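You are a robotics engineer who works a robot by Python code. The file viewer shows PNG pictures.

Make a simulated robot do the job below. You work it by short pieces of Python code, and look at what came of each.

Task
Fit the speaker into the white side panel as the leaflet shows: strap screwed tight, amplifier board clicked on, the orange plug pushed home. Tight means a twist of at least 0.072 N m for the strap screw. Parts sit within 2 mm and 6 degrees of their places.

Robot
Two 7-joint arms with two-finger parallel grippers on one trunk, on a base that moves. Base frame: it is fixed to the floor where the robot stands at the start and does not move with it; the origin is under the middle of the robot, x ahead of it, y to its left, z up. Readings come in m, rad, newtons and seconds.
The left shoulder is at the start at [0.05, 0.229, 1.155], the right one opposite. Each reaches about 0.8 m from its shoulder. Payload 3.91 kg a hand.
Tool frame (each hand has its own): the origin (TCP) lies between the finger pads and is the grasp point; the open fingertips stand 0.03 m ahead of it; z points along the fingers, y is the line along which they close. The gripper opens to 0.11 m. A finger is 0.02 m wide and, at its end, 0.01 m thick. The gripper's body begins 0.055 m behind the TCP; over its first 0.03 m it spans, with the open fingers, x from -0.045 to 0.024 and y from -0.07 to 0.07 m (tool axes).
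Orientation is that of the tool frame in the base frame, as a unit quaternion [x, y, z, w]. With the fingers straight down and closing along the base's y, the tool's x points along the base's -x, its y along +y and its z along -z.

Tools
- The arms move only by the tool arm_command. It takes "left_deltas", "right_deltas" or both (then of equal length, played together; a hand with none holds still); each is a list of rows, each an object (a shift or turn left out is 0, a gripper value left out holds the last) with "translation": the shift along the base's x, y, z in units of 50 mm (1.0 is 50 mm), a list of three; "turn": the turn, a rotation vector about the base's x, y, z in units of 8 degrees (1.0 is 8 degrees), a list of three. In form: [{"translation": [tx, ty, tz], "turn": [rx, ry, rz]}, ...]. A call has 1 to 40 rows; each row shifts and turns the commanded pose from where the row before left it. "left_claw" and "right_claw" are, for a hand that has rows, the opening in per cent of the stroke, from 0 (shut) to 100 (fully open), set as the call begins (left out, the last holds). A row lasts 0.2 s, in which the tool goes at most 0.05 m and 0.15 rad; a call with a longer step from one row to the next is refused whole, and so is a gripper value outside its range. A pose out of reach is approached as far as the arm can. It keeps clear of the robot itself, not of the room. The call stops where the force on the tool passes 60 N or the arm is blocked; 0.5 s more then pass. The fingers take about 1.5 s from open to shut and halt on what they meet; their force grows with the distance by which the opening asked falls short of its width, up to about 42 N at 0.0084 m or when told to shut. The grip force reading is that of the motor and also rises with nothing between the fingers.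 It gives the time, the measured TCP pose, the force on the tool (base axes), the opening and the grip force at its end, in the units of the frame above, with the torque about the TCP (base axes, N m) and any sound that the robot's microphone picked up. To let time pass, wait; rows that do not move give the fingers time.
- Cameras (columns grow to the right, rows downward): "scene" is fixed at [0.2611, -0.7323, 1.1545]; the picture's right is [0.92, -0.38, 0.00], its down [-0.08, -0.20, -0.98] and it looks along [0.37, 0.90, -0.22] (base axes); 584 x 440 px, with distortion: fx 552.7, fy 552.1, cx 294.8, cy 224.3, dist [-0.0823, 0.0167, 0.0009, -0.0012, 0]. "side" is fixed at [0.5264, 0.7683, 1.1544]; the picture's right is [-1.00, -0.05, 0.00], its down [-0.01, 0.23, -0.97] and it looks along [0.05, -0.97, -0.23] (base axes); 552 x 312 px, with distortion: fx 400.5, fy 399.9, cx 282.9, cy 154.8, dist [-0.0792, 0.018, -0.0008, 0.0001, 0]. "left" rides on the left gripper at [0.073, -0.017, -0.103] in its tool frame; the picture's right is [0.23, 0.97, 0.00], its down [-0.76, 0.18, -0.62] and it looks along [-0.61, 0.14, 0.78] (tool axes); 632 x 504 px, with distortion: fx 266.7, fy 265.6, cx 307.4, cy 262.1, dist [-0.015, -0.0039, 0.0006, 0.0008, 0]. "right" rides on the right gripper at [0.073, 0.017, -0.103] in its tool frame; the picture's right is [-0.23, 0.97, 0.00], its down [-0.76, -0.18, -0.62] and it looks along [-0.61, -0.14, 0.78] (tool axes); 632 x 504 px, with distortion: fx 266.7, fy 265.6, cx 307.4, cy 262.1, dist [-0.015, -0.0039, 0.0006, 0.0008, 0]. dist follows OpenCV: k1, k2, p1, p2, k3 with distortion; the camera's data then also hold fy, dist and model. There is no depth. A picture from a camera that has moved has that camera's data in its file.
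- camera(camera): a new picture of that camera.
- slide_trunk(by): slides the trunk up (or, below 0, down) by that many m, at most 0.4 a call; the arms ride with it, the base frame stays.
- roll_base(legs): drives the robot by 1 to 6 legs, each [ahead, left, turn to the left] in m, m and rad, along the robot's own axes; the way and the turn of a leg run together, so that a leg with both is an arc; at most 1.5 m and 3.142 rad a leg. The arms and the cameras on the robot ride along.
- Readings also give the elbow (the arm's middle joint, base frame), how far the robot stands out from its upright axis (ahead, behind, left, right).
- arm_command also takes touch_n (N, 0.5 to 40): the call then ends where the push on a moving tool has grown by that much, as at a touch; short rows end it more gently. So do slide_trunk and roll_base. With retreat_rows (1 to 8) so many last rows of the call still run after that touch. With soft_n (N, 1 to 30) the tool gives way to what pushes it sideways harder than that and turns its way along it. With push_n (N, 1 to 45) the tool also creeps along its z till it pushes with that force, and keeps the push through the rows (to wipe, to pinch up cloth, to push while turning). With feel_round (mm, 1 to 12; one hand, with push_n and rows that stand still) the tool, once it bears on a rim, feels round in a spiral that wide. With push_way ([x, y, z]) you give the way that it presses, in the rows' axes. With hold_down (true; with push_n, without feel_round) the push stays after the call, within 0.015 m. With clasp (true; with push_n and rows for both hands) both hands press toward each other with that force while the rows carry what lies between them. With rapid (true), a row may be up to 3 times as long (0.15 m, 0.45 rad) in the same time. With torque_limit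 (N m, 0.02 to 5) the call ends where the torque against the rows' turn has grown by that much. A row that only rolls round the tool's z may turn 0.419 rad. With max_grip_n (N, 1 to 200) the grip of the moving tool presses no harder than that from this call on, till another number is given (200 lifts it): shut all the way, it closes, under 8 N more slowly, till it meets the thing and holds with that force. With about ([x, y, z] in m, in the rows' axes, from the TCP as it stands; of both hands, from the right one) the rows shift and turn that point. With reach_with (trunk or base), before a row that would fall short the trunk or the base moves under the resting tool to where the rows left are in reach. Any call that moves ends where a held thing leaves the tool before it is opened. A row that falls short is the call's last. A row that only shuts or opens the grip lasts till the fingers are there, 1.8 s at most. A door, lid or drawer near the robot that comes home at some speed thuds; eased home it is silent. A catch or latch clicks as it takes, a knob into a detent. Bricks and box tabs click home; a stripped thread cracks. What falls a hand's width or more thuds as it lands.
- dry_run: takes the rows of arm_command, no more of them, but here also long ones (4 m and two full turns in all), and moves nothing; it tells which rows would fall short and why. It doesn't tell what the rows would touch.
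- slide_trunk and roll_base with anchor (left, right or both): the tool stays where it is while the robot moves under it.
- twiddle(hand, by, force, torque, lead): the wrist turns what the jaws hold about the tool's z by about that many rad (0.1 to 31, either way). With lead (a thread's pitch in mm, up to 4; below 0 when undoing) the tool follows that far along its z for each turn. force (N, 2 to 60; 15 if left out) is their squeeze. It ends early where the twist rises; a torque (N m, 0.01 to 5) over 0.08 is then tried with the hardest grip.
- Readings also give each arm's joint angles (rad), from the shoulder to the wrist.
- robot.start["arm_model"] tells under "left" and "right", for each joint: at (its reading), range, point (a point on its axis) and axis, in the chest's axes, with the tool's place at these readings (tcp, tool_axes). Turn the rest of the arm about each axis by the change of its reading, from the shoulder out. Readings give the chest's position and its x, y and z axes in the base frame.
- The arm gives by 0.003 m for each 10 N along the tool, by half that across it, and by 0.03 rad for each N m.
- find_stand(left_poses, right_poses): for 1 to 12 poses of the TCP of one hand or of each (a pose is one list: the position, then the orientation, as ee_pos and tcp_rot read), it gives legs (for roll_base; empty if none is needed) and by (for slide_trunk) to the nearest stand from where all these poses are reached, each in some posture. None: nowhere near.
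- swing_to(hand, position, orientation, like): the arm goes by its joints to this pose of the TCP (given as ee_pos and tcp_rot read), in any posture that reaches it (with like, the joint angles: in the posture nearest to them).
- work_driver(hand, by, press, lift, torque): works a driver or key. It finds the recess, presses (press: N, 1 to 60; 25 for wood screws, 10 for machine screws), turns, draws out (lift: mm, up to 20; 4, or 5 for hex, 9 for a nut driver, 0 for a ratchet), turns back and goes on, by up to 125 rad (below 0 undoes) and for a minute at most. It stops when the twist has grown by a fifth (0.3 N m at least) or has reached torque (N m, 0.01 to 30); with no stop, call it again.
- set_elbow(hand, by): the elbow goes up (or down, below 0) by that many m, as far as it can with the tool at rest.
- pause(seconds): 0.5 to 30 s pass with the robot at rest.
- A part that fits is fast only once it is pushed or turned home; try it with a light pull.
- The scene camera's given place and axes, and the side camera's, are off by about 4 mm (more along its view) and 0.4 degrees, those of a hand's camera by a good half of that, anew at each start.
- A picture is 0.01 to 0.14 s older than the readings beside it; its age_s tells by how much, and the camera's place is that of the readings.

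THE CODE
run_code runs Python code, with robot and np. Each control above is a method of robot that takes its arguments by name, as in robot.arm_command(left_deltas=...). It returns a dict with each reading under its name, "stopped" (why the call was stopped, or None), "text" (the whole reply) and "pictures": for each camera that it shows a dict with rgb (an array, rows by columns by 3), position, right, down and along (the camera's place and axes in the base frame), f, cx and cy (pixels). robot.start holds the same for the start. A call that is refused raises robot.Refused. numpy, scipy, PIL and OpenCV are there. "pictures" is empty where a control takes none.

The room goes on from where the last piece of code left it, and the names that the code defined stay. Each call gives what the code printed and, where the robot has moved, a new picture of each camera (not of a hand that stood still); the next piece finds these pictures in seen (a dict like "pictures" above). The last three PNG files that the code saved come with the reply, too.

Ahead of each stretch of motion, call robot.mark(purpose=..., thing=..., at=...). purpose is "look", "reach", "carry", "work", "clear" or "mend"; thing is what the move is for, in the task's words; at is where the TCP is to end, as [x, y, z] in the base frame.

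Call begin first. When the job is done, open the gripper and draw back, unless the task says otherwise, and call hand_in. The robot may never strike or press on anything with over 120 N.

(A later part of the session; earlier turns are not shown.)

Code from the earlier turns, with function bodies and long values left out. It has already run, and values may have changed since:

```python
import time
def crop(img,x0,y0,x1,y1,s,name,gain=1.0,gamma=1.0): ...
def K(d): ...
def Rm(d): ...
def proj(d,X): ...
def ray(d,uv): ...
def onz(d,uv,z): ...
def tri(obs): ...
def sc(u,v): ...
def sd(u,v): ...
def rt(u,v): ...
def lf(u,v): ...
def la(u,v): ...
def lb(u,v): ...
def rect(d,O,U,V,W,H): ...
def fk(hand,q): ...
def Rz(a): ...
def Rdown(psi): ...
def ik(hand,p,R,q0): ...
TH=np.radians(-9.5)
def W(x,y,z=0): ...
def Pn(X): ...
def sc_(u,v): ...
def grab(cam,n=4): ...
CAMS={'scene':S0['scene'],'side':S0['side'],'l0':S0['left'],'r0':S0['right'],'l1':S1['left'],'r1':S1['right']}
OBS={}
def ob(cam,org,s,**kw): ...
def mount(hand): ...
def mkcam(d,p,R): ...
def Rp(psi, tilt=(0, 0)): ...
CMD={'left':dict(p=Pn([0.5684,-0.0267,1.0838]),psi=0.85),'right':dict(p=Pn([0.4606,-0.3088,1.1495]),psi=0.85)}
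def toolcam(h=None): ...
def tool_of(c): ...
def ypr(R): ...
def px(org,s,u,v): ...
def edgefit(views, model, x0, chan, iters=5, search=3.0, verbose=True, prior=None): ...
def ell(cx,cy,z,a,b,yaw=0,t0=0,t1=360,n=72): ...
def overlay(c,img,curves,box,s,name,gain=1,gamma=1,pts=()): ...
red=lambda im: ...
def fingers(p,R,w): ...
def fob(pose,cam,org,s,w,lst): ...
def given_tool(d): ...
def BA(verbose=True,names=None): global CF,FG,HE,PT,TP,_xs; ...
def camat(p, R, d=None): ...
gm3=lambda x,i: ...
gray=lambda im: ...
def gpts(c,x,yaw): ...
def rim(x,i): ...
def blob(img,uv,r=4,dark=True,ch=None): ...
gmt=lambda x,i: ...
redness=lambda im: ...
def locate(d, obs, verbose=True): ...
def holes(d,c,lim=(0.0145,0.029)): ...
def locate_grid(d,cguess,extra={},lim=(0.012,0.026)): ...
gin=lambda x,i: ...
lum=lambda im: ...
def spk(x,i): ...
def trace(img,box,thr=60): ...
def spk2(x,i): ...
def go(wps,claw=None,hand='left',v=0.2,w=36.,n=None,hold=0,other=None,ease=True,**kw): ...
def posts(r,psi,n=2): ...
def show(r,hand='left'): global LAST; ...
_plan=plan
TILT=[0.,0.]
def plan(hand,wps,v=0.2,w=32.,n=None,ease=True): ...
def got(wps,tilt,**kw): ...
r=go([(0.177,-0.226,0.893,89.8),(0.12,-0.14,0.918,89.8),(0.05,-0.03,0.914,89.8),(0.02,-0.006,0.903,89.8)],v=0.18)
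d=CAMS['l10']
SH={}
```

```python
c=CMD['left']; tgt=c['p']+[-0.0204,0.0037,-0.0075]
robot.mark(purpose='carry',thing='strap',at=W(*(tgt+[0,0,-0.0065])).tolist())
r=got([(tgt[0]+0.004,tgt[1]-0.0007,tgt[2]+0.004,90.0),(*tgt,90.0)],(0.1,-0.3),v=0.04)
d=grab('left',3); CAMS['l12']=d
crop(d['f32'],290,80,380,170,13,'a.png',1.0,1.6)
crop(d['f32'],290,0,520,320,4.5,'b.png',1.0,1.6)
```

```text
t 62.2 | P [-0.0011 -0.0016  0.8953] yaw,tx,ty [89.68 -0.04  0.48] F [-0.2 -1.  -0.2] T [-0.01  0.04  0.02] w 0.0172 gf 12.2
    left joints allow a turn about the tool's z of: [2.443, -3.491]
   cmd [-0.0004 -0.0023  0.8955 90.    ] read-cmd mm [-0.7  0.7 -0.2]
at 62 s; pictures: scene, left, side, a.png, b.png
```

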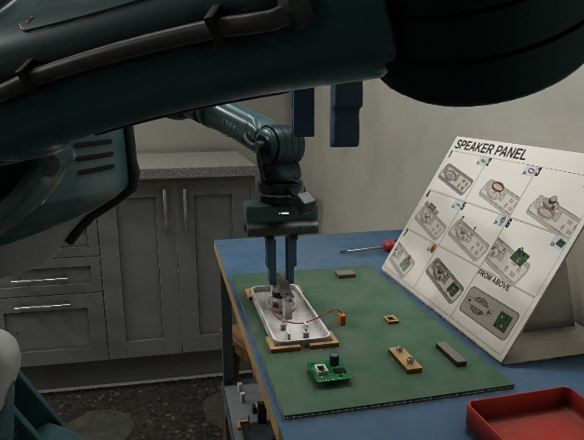

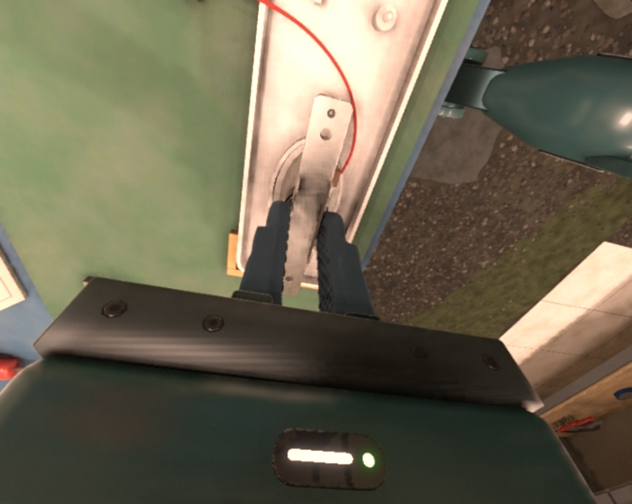

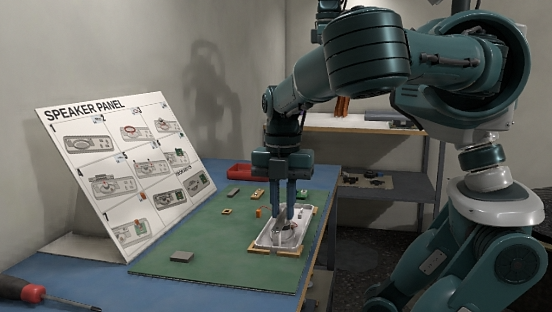

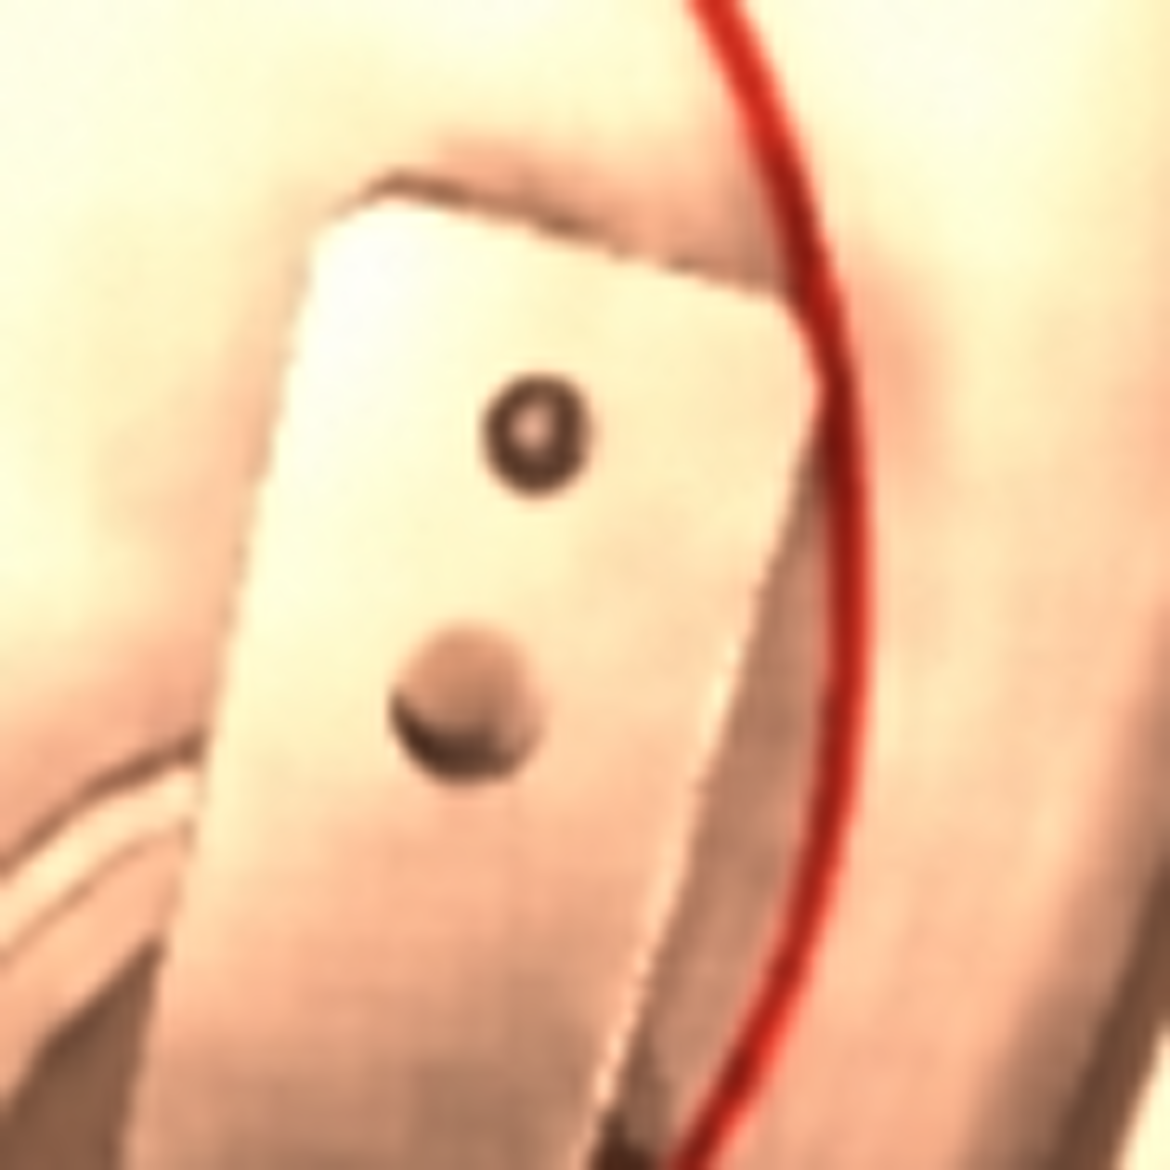

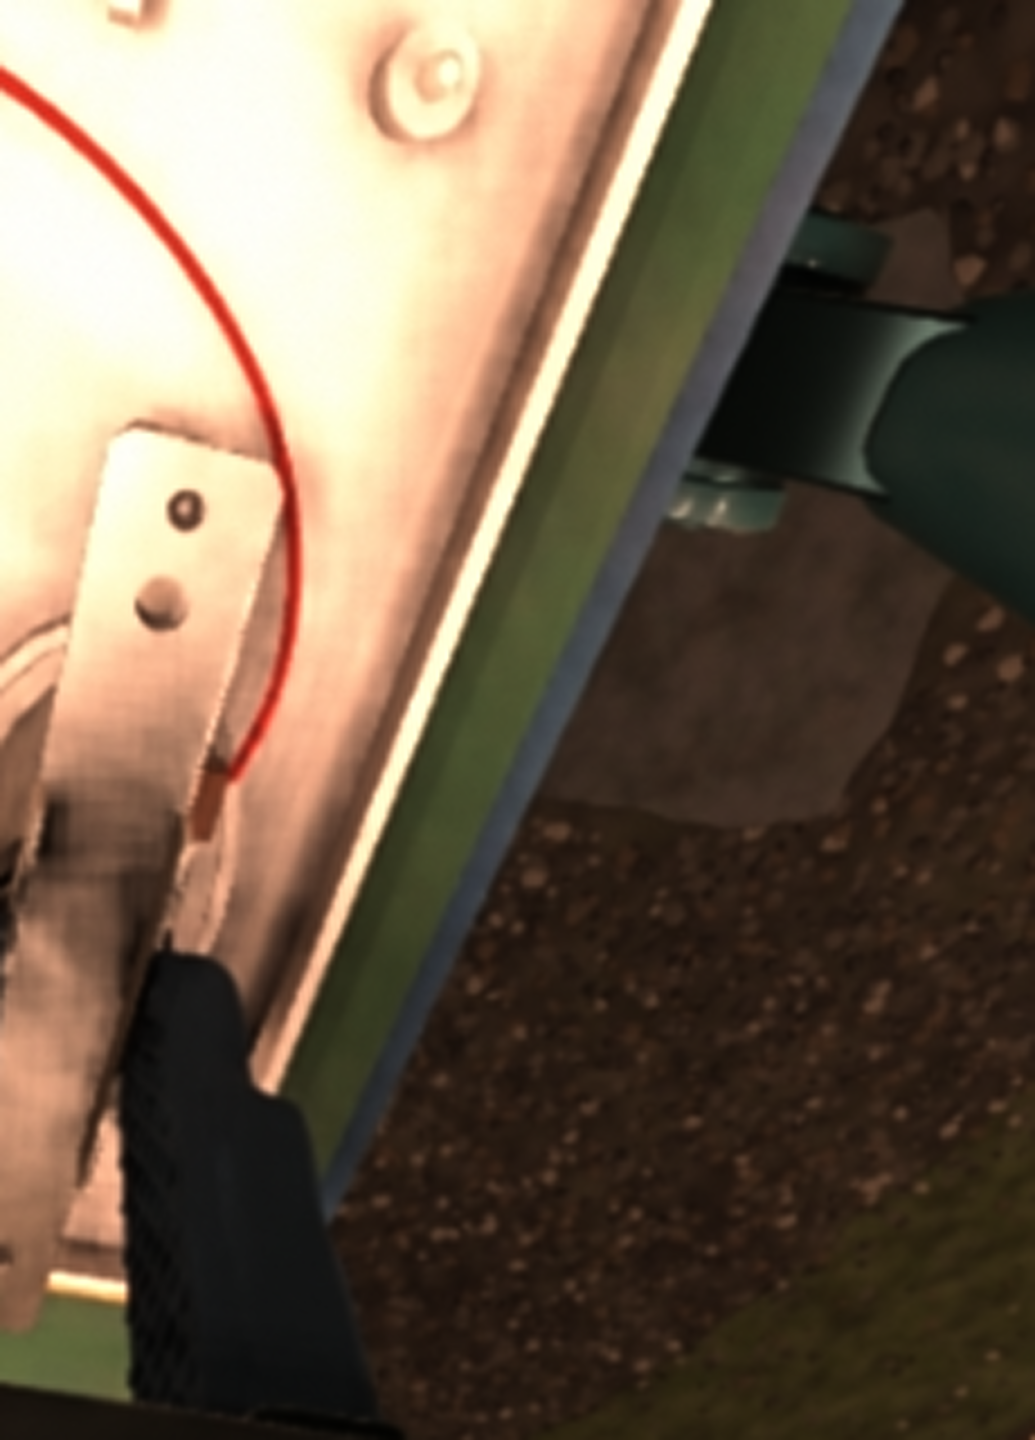

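```python
c=CMD['left']
r=go([(c['p'][0],c['p'][1],0.8862,90.1)],v=0.012,ease=False,touch_n=7)
d=grab('left',3); CAMS['l13']=d
crop(d['f32'],270,80,380,310,6,'a.png',1.0,1.4)
F={c:grab(c,3) for c in('scene','side')}
crop(F['scene']['f32'],255,270,315,330,18,'b.png',1.4)
crop(F['side']['f32'],260,200,310,255,20,'c.png',1.3)
```

```text
t 63.8 | P [-0.0013 -0.0032  0.8895] yaw,tx,ty [90.09 -0.26  0.22] F [-0.4 -0.5  0.3] T [0.04 0.03 0.01] w 0.0172 gf 11.9
    left joints allow a turn about the tool's z of: [2.443, -3.491] / stopped in row 4 (left hand): the force on the tool changed by as much as was asked; the commanded pose now lies on the row's line, as far along as the tool got
   cmd on line [-0.0004 -0.0023  0.8895]
at 64 s; pictures: scene, left, side, a.png, b.png, c.png
```

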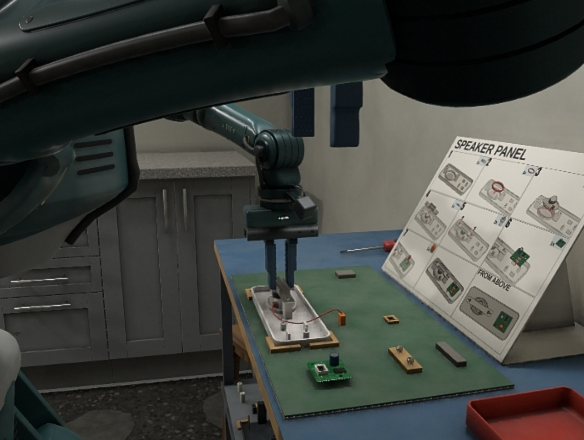

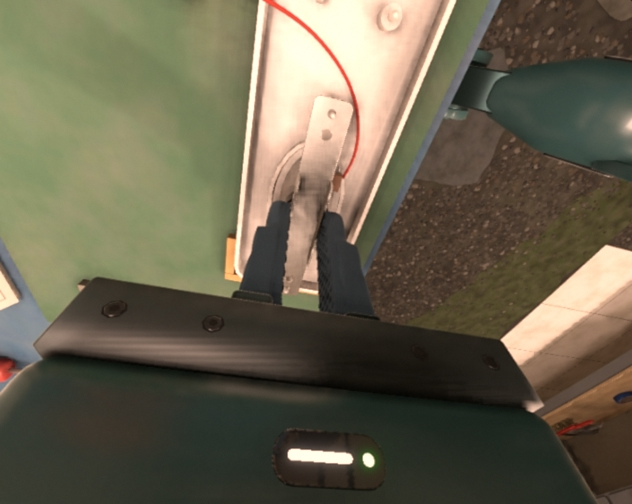

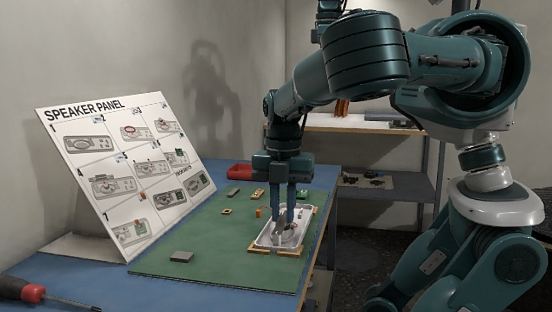

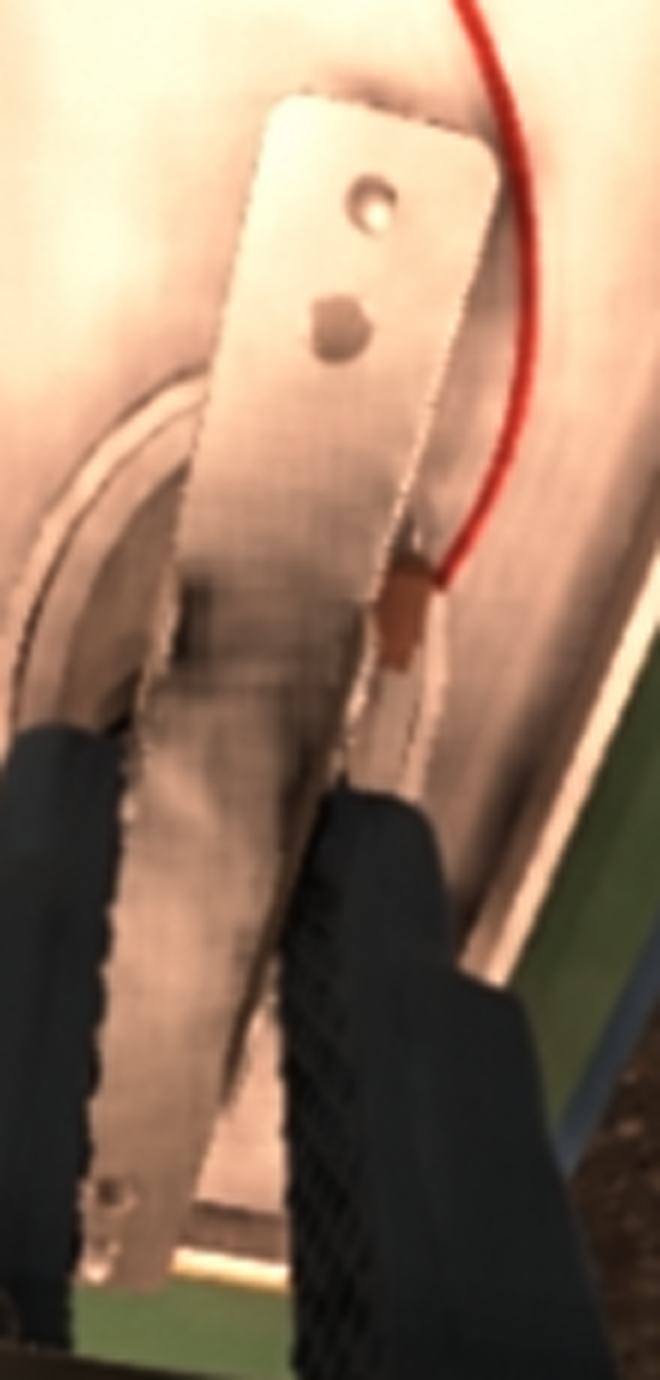

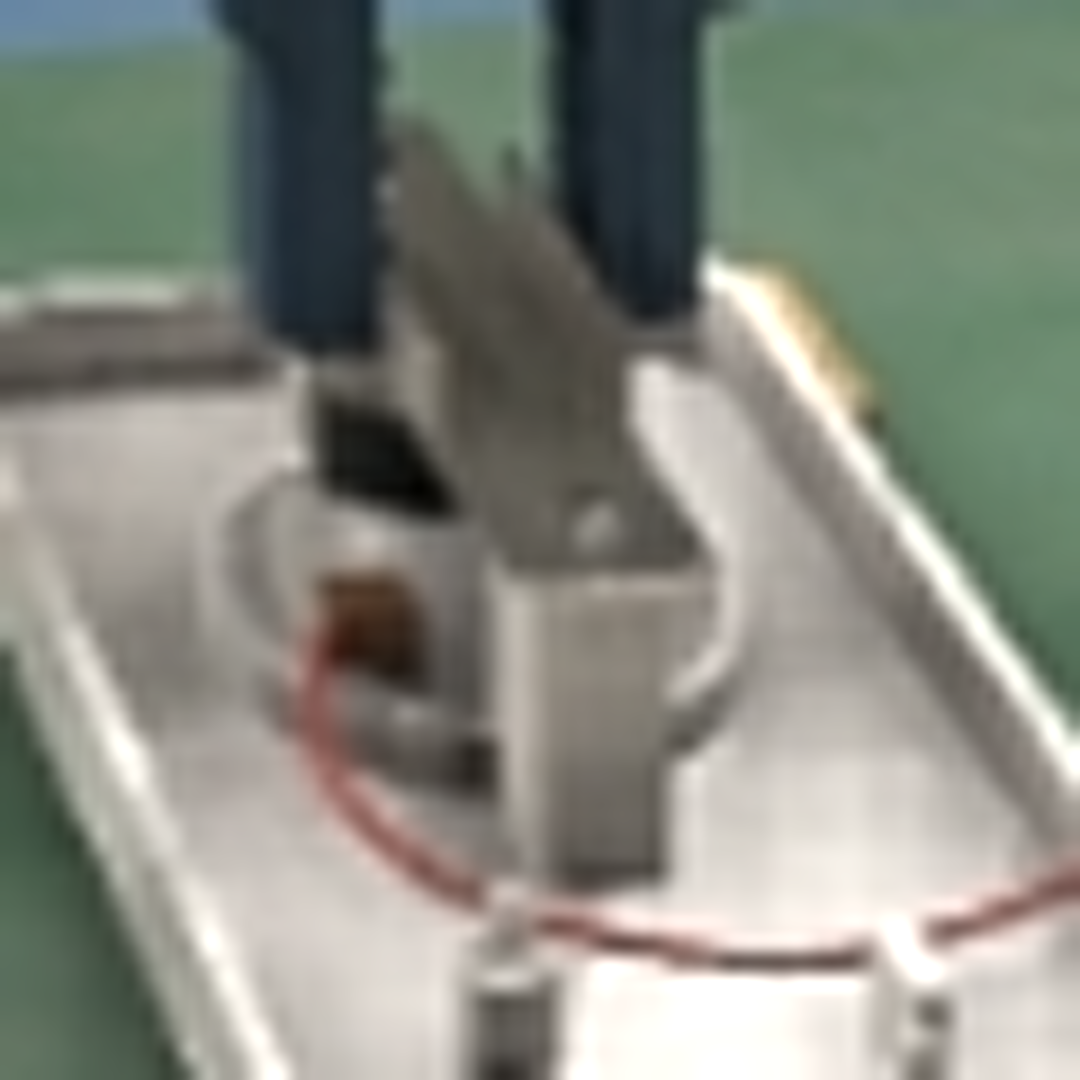

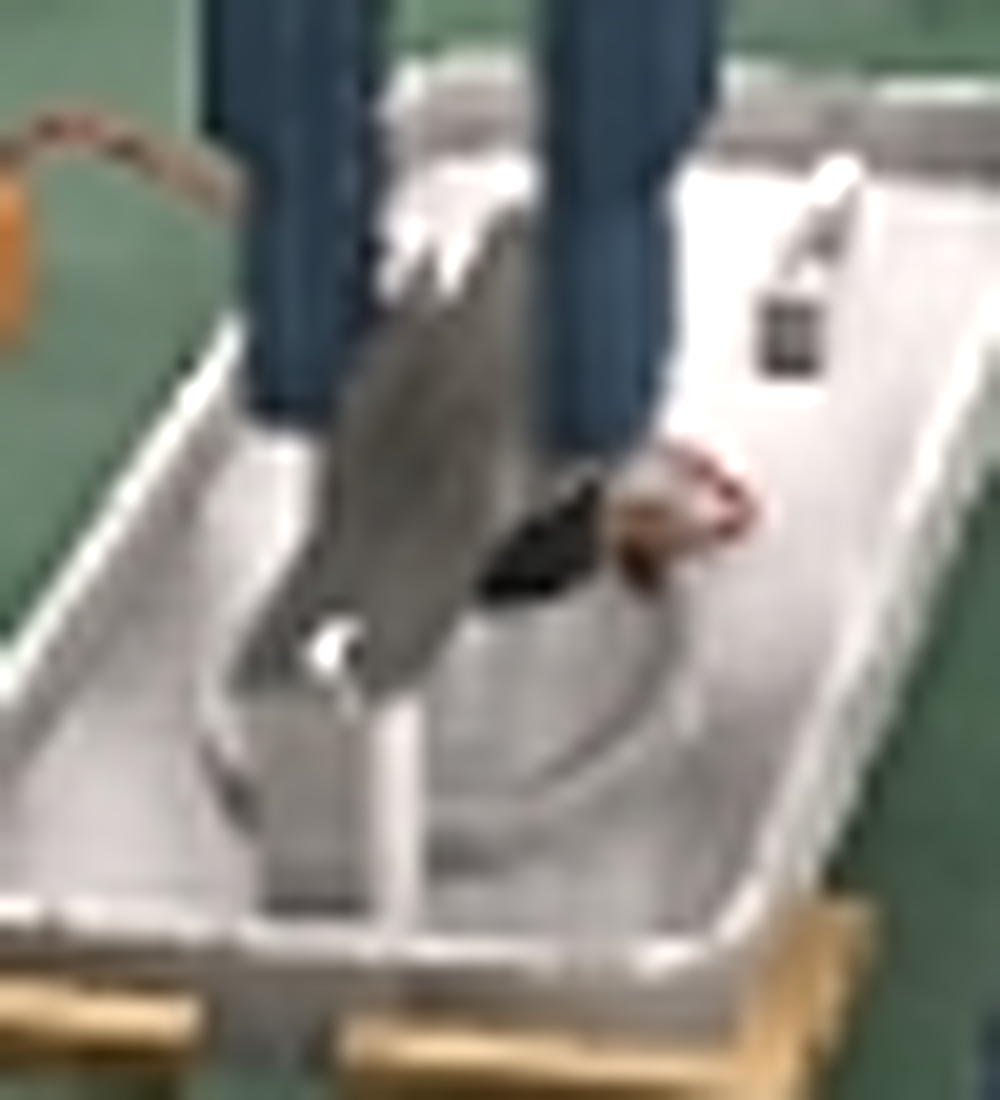

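```python
c=CMD['left']
robot.mark(purpose='work',thing='strap',at=W(c['p'][0],c['p'][1],0.888).tolist())
r=go([(c['p'][0],c['p'][1],0.8877,90.1)],n=1,hold=2)
d=grab('left',2); crop(d['f32'],270,80,380,310,6,'a.png',1.0,1.4)
if r['left_wrist_force'][2]>2.5:
    robot.mark(purpose='clear',thing='strap',at=W(c['p'][0],c['p'][1],0.888).tolist())
    r=robot.arm_command(left_deltas=[{}],left_claw=24); show(r)
    d=grab('left',3); CAMS['l14']=d; crop(d['f32'],260,80,380,310,6,'b.png',1.0,1.4)
```

```text
t 64.5 | P [-0.0013 -0.0032  0.8894] yaw,tx,ty [90.09 -0.26  0.22] F [-1.   0.4  6.3] T [-0.03  0.07 -0.03] w 0.0172 gf 13.0
    left joints allow a turn about the tool's z of: [2.443, -3.491]
   cmd [-0.0004 -0.0023  0.8877 90.1   ] read-cmd mm [-0.9 -0.9  1.7]
t 65.5 | P [-0.0014 -0.0031  0.8894] yaw,tx,ty [90.09 -0.26  0.22] F [-0.1 -0.6  0.6] T [0.   0.05 0.  ] w 0.0264 gf 0.1
    left joints allow a turn about the tool's z of: [2.443, -3.491]
at 66 s; pictures: scene, left, side, a.png, b.png
```

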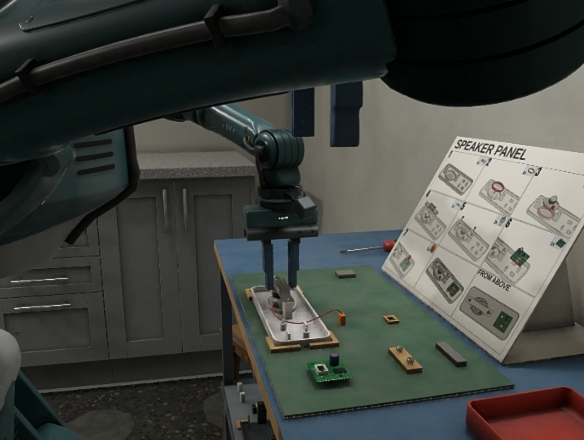

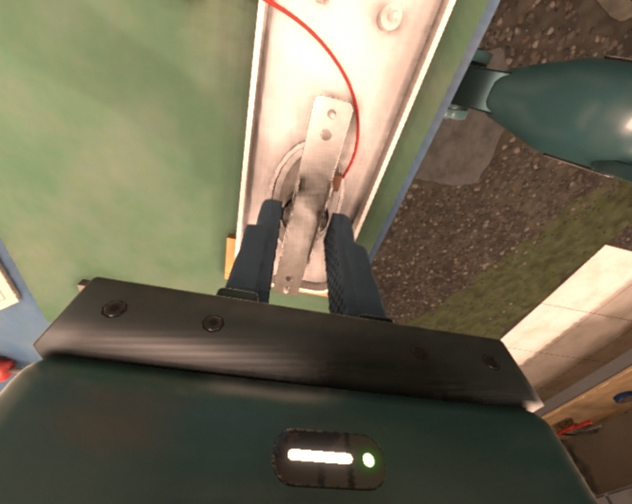

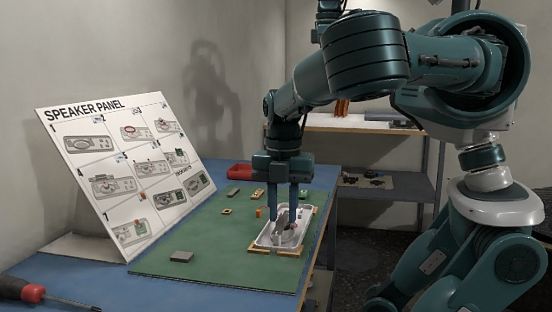

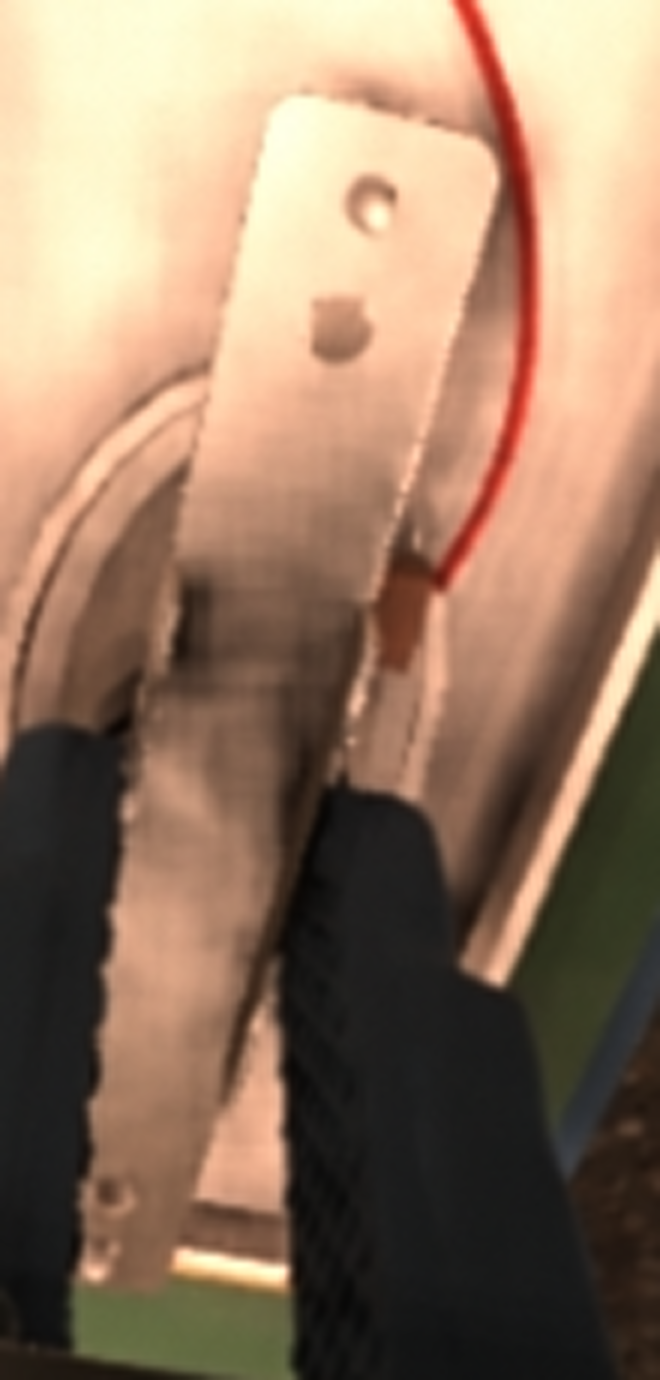

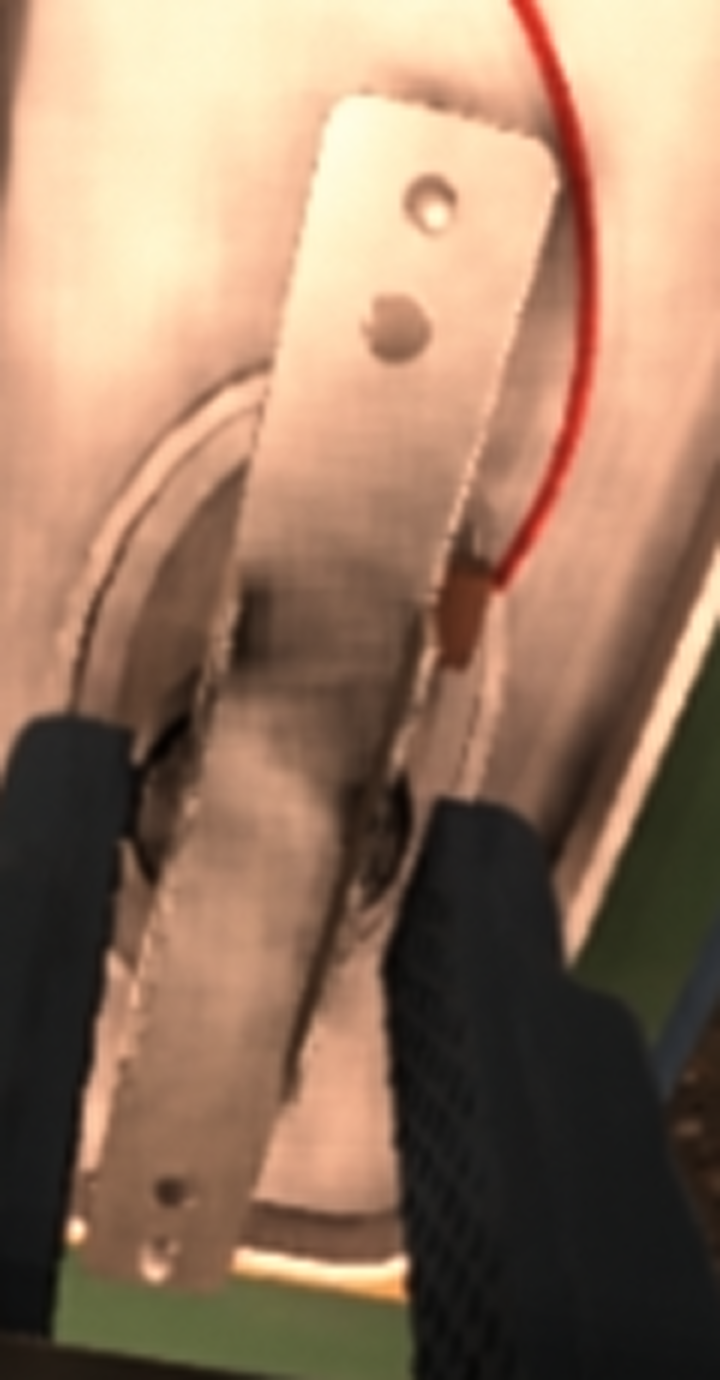

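```python
CMD['left']['p'][2]=0.8885
robot.mark(purpose='reach',thing='strap screw',at=W(0.1141,-0.2119,0.885).tolist())
r=go([(0.0,-0.004,0.912,90),(0.05,-0.09,0.925,90),(0.105,-0.198,0.908,90),(0.1141,-0.2119,0.885,90)],v=0.18,claw=22)
CAMS['l15']=grab('left',4)
crop(CAMS['l15']['f32'],255,120,365,260,10,'a.png',1.3,1.0)
crop(CAMS['l15']['f32'],400,90,632,320,6,'b.png',1.0,1.0)
F15=grab('scene',6); crop(F15['f32'],258,268,312,325,20,'c.png',1.4)
```

```text
t 68.0 | P [ 0.112  -0.213   0.8831] yaw,tx,ty [89.84 -0.25  0.06] F [0.4 0.6 0.1] T [-0.    0.02 -0.02] w 0.0237 gf 0.1
    left joints allow a turn about the tool's z of: [2.618, -3.316]
   cmd [ 0.1141 -0.2119  0.885  90.    ] read-cmd mm [-2.1 -1.1 -1.9]
at 68 s; pictures: scene, left, side, a.png, b.png, c.png
```

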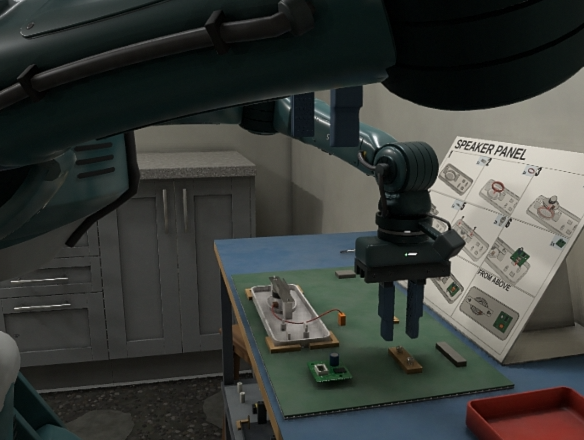

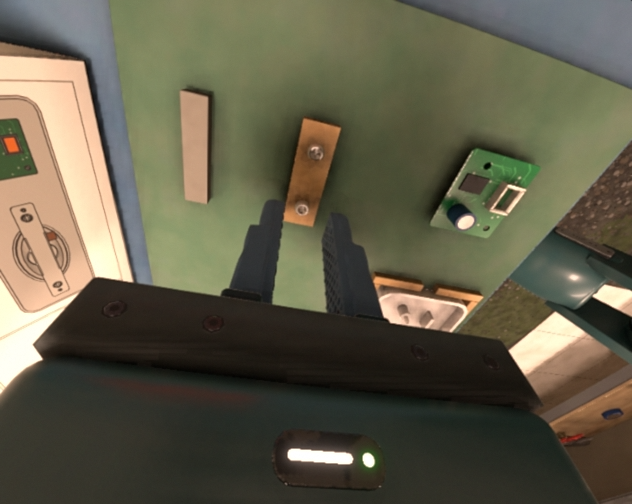

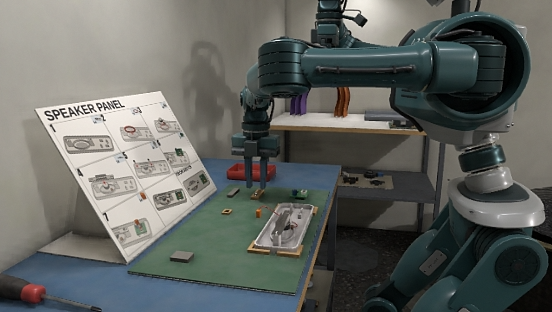

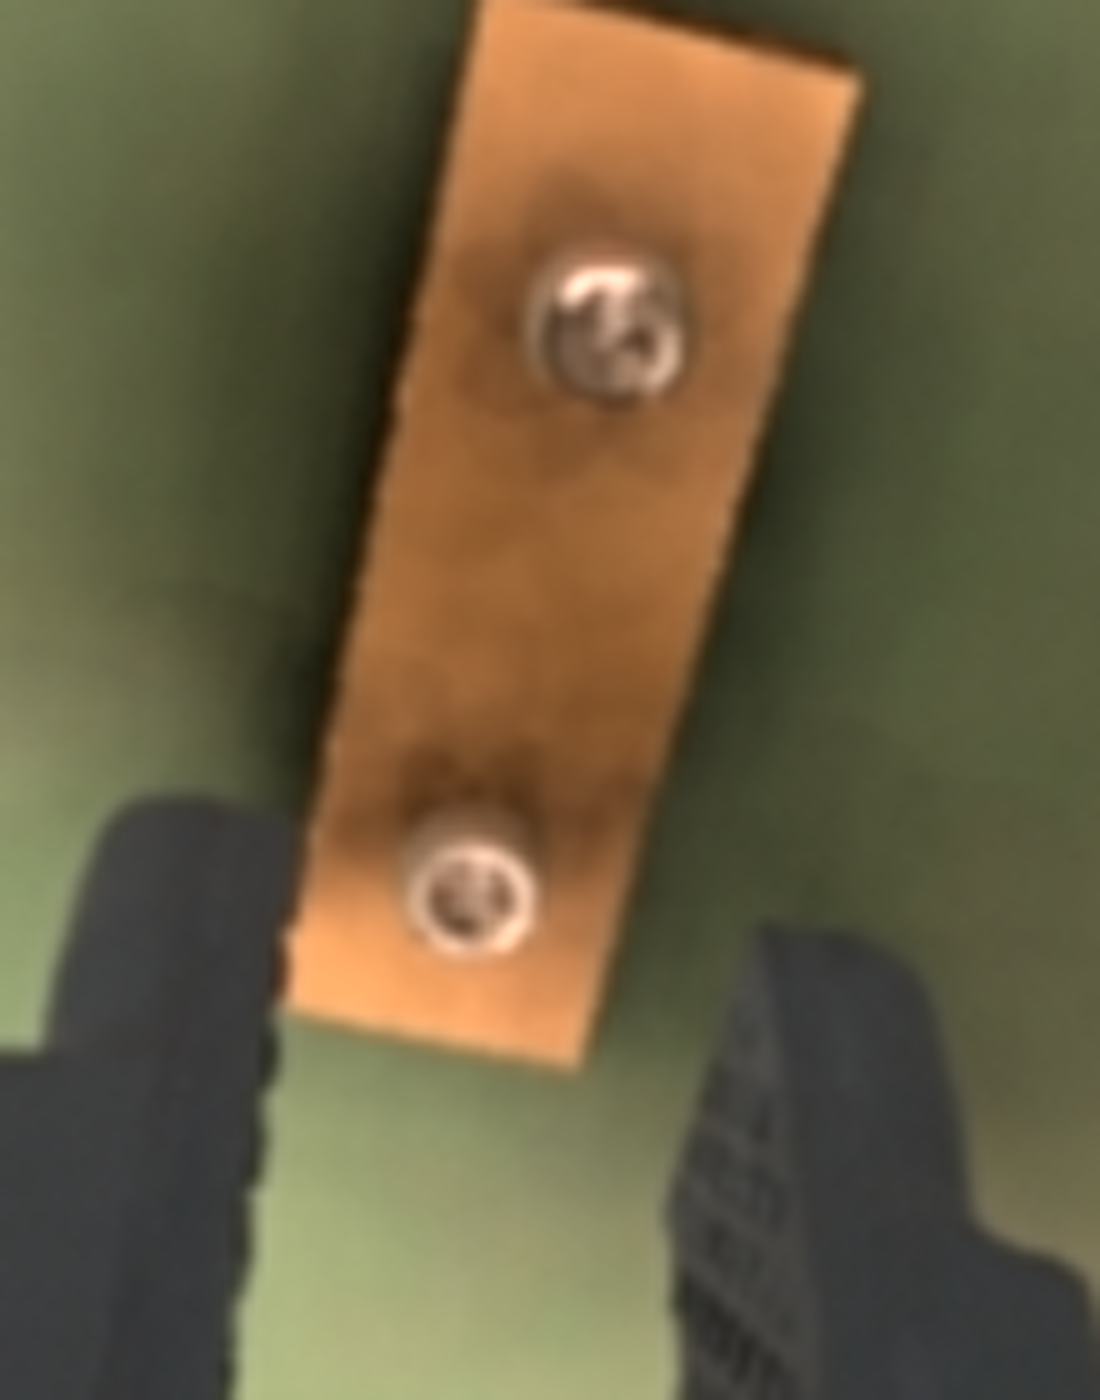

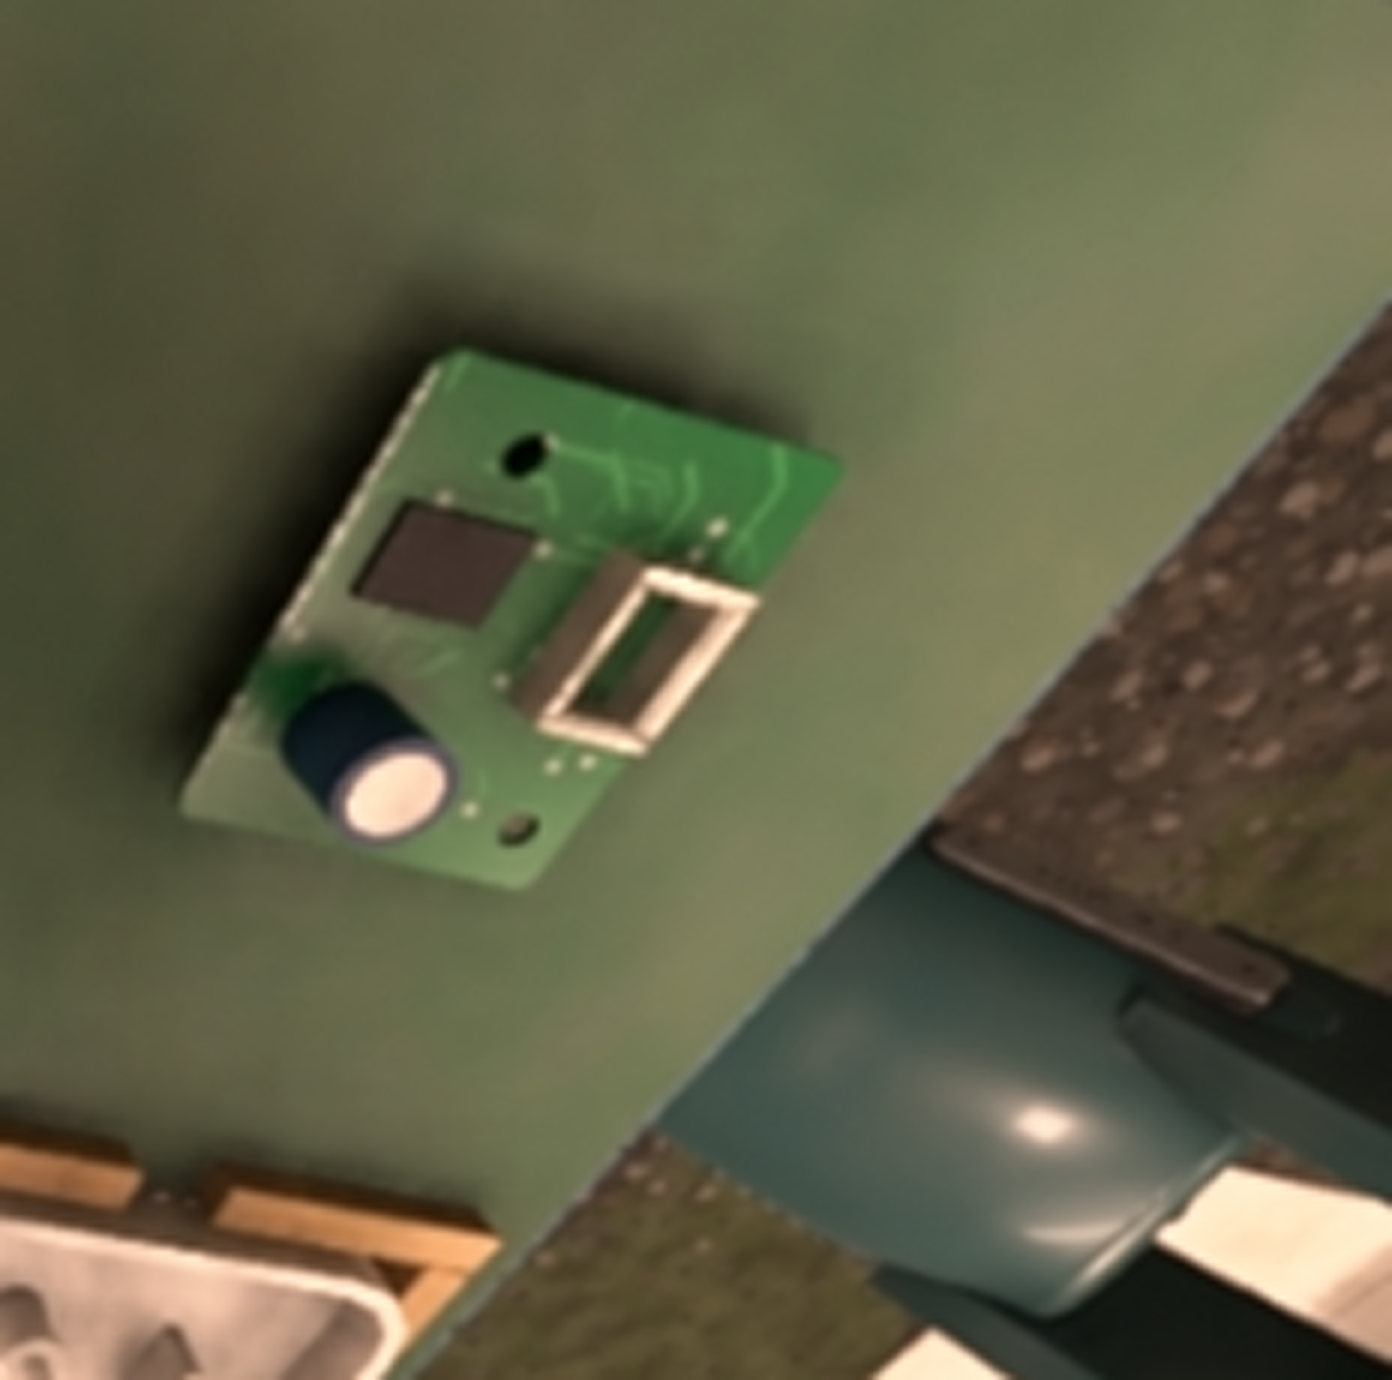

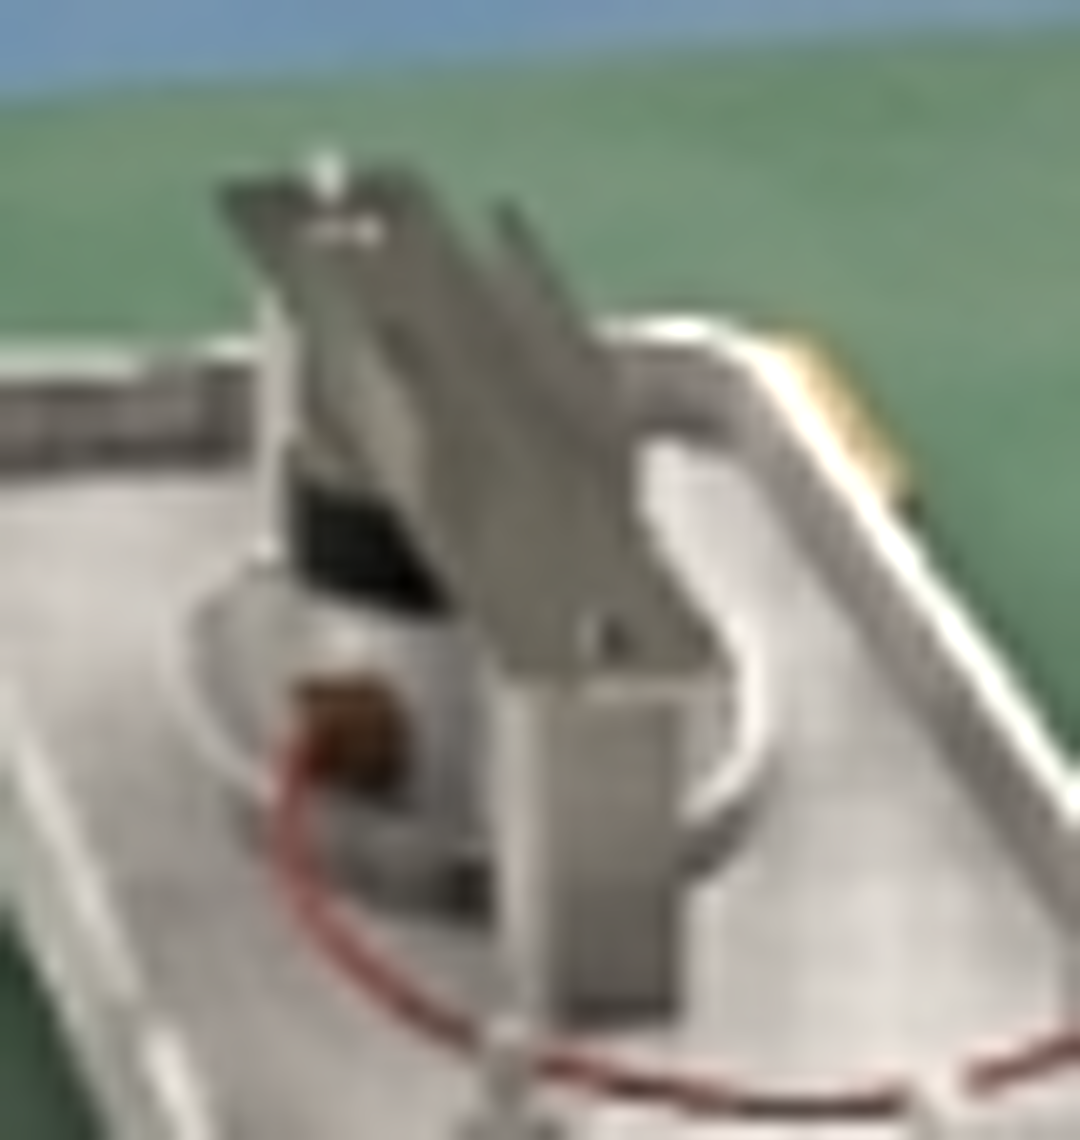

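```python
t=time.time()
ob('l15',(255,120),10,rkNR=(864,76),rkNL=(581,1073),rkFL=(283,1010))
ob('l15',(400,90),6,bh2=(525,455),bh1=(518,830),cap=(395,790),nestNR=(503,1242),bFL=(180,812),bNL=(530,892))
for k in ('scr1','scr2'):
    for c in ('r0','r1','l0','side','scene'): OBS[k].pop(c,None)
OBS['scr2']['l15']=tuple(px((255,120),10,473,897)); OBS['scr1']['l15']=tuple(px((255,120),10,614,332))
BA(names=['scr1','scr2','rkNR','rkNL','rkFL','rkFR','bh1','bh2'])
print(time.time()-t)
s2=Pn(PT['scr2']); s1=Pn(PT['scr1'])
cur=[ell(s[0],s[1],z,.004,.004,0,n=24) for s in(s1,s2) for z in(s[2]-0.0005,s[2]-0.0035)]
overlay(CF['l10'],CAMS['l10']['f32'],cur,(380,200,445,285),14,'a.png',1.4)
overlay(CF['scene'],CAMS['scene']['f32'],cur,(388,340,422,372),34,'b.png',1.4)
pins=[np.array([[-0.0003,y,z] for z in np.arange(0.857,0.8631,0.002)]) for y in(0.0546,-0.0575)]
overlay(CF['scene'],F15['f32'],pins,(264,270,300,308),30,'c.png',1.5)
```

```text
HE left [ 1.6478 -1.3149 -0.2868  0.8449 -2.5611 -0.3916] +- [0.189  0.5748 0.7134 1.4107 1.1105 1.0944] finger [-0.4449  0.9251 -0.5051] [0.1083 0.0916 0.8563]
finger res [[-0.3, 0.3], [0.8, 0.3], [0.2, -0.5], [0.1, 0.0], [-0.0, 0.1], [0.5, -0.3], [-0.1, -0.0], [0.2, -0.0], [0.2, -0.1], [-0.3, -0.8], [-0.0, 0.7], [-1.0, -0.6], [-0.2, -0.2], [0.0, -0.2], [0.0, 0.4], [-0.5, 0.1], [0.2, -0.4], [0.2, -0.1], [0.7, 1.8], [-0.6, -0.7], [0.1, 0.6], [0.1, 0.0], [0.1, 0.5], [-0.2, 0.1], [0.8, -0.7]]
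l0 [-0.1897  0.0698  1.084 ] [ 9.6312 -0.0879 -0.0932] -read [ 0.3874 -0.2464  0.443 ] -cam [ 0.1447 -0.3783  0.0848]
l1 [ 0.0189 -0.0785  1.0841] [ 0.9864 -0.0053 -0.1426] -read [-0.0178 -0.4249  0.0097] -cam [0.4975 0.8112 1.5903]
l2 [0.1486 0.1278 0.9152] [90.2521 -0.3446 -0.2181] -read [ 1.1643  0.1267 -1.0876] -cam [-1.0467 -0.215   0.9375]
l3 [0.1491 0.124  0.8646] [89.8028 -0.2077 -0.2991] -read [-1.0452 -0.5575 -1.1081] -cam [-0.2607  0.8132  0.2733]
l4 [-0.0008 -0.0023  0.8931] [89.6178 -0.2043 -0.1452] -read [ 0.7782  0.6681 -0.1171] -cam [-1.2554  0.5725  1.1368]
l5 [ 0.     -0.001   0.8635] [90.2522 -0.1058 -0.2096] -read [-0.266  -0.3082 -0.8846] -cam [ 0.1482 -0.7756  0.4735]
l6 [ 0.0661 -0.2126  0.9201] [-179.8074    0.071     0.0936] -read [-0.2024  0.1763  0.2595] -cam [ 0.0867 -0.0335  0.5558]
l7 [ 0.0662 -0.2117  0.87  ] [179.2865  -0.0871   0.0674] -read [ 0.2373  0.4408 -1.3561] -cam [-0.276  -0.2454  0.7063]
l8 [-0.0003 -0.0014  0.9114] [ 0.2093 -0.143   0.0611] -read [-0.1686 -1.9377 -0.2553] -cam [ 0.0619 -0.1512 -0.866 ]
l9 [ 0.1772 -0.2304  0.9092] [89.7225  0.4084 -0.0495] -read [-0.0659 -0.4771  0.0622] -cam [-0.6482 -0.3364  0.2298]
l10 [ 0.1794 -0.2292  0.8671] [89.6567  0.0477  0.4569] -read [ 0.3096  0.0598 -0.127 ] -cam [-0.0989  0.5601  0.4352]
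l11 [ 0.0195 -0.0049  0.9029] [89.5822 -0.1107  0.5375] -read [ 0.3136  0.5759 -1.9705] -cam [-0.3237  0.4963  1.0906]
l12 [-0.0009 -0.002   0.8955] [89.7558  0.1342  0.411 ] -read [ 0.2378 -0.3987  0.1595] -cam [-0.2378  0.3987 -0.1595]
l13 [-0.0008 -0.003   0.8896] [90.1676 -0.2089  0.3167] -read [0.5078 0.1186 0.1184] -cam [-0.5078 -0.1186 -0.1184]
l14 [-0.0009 -0.003   0.8896] [90.1805 -0.191   0.3162] -read [0.5411 0.0761 0.1713] -cam [-0.5411 -0.0761 -0.1713]
l15 [ 0.1126 -0.212   0.8833] [89.817  -0.4379  0.1428] -read [0.562  1.0497 0.1858] -cam [ 0.6629 -0.8636 -1.2578]
scr1 [ 0.1139 -0.2459  0.838 ] l1(0.3,0.1) l6(0.1,0.1) l7(0.1,0.6) l9(-0.3,-0.3) l10(-0.3,-0.1) l15(-0.0,0.4)
scr2 [ 0.1141 -0.2119  0.8386] l1(0.1,0.6) l6(-0.1,-0.0) l7(0.1,0.3) l9(-0.1,0.0) l10(-0.2,-0.2) l15(0.2,0.1)
bh1 [-0.0069 -0.2246  0.8349] l1(0.4,0.2) r1(-0.1,-0.2) scene(0.4,0.3) l0(-0.1,-0.1) l6(0.1,0.2) l9(-0.3,-0.0) l15(0.3,0.1)
bh2 [ 0.0185 -0.2609  0.8352] l1(-0.1,-0.0) r1(-0.1,0.1) scene(0.3,-0.3) l0(0.2,-0.2) l9(-0.1,-0.0) l10(-0.0,0.1) l15(0.0,-0.1)
rkNL [ 0.1039 -0.1977  0.8319] l6(-0.2,0.1) l1(-0.6,0.0) scene(-0.4,-0.2) l7(-0.1,-0.1) l9(-0.1,-0.2) l10(0.2,0.1) l15(-0.0,-0.2)
rkNR [ 0.1038 -0.2602  0.8319] l6(-0.0,-0.3) l1(-0.0,-0.4) scene(-0.1,-0.1) l7(-0.1,-0.5) l9(0.2,0.0) l10(0.5,0.2) l15(-0.1,-0.1)
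rkFR [ 0.1241 -0.2603  0.8323] l6(0.1,-0.2) l1(-0.1,-0.3) scene(0.3,0.1) l9(0.2,0.2) l10(-0.1,-0.1)
rkFL [ 0.1241 -0.1978  0.832 ] l6(0.1,0.1) l1(-0.4,-0.0) l7(-0.3,-0.1) l10(0.1,-0.0) l15(-0.1,-0.1)
31.817646265029907
at 68 s; pictures: a.png, b.png, c.png
```

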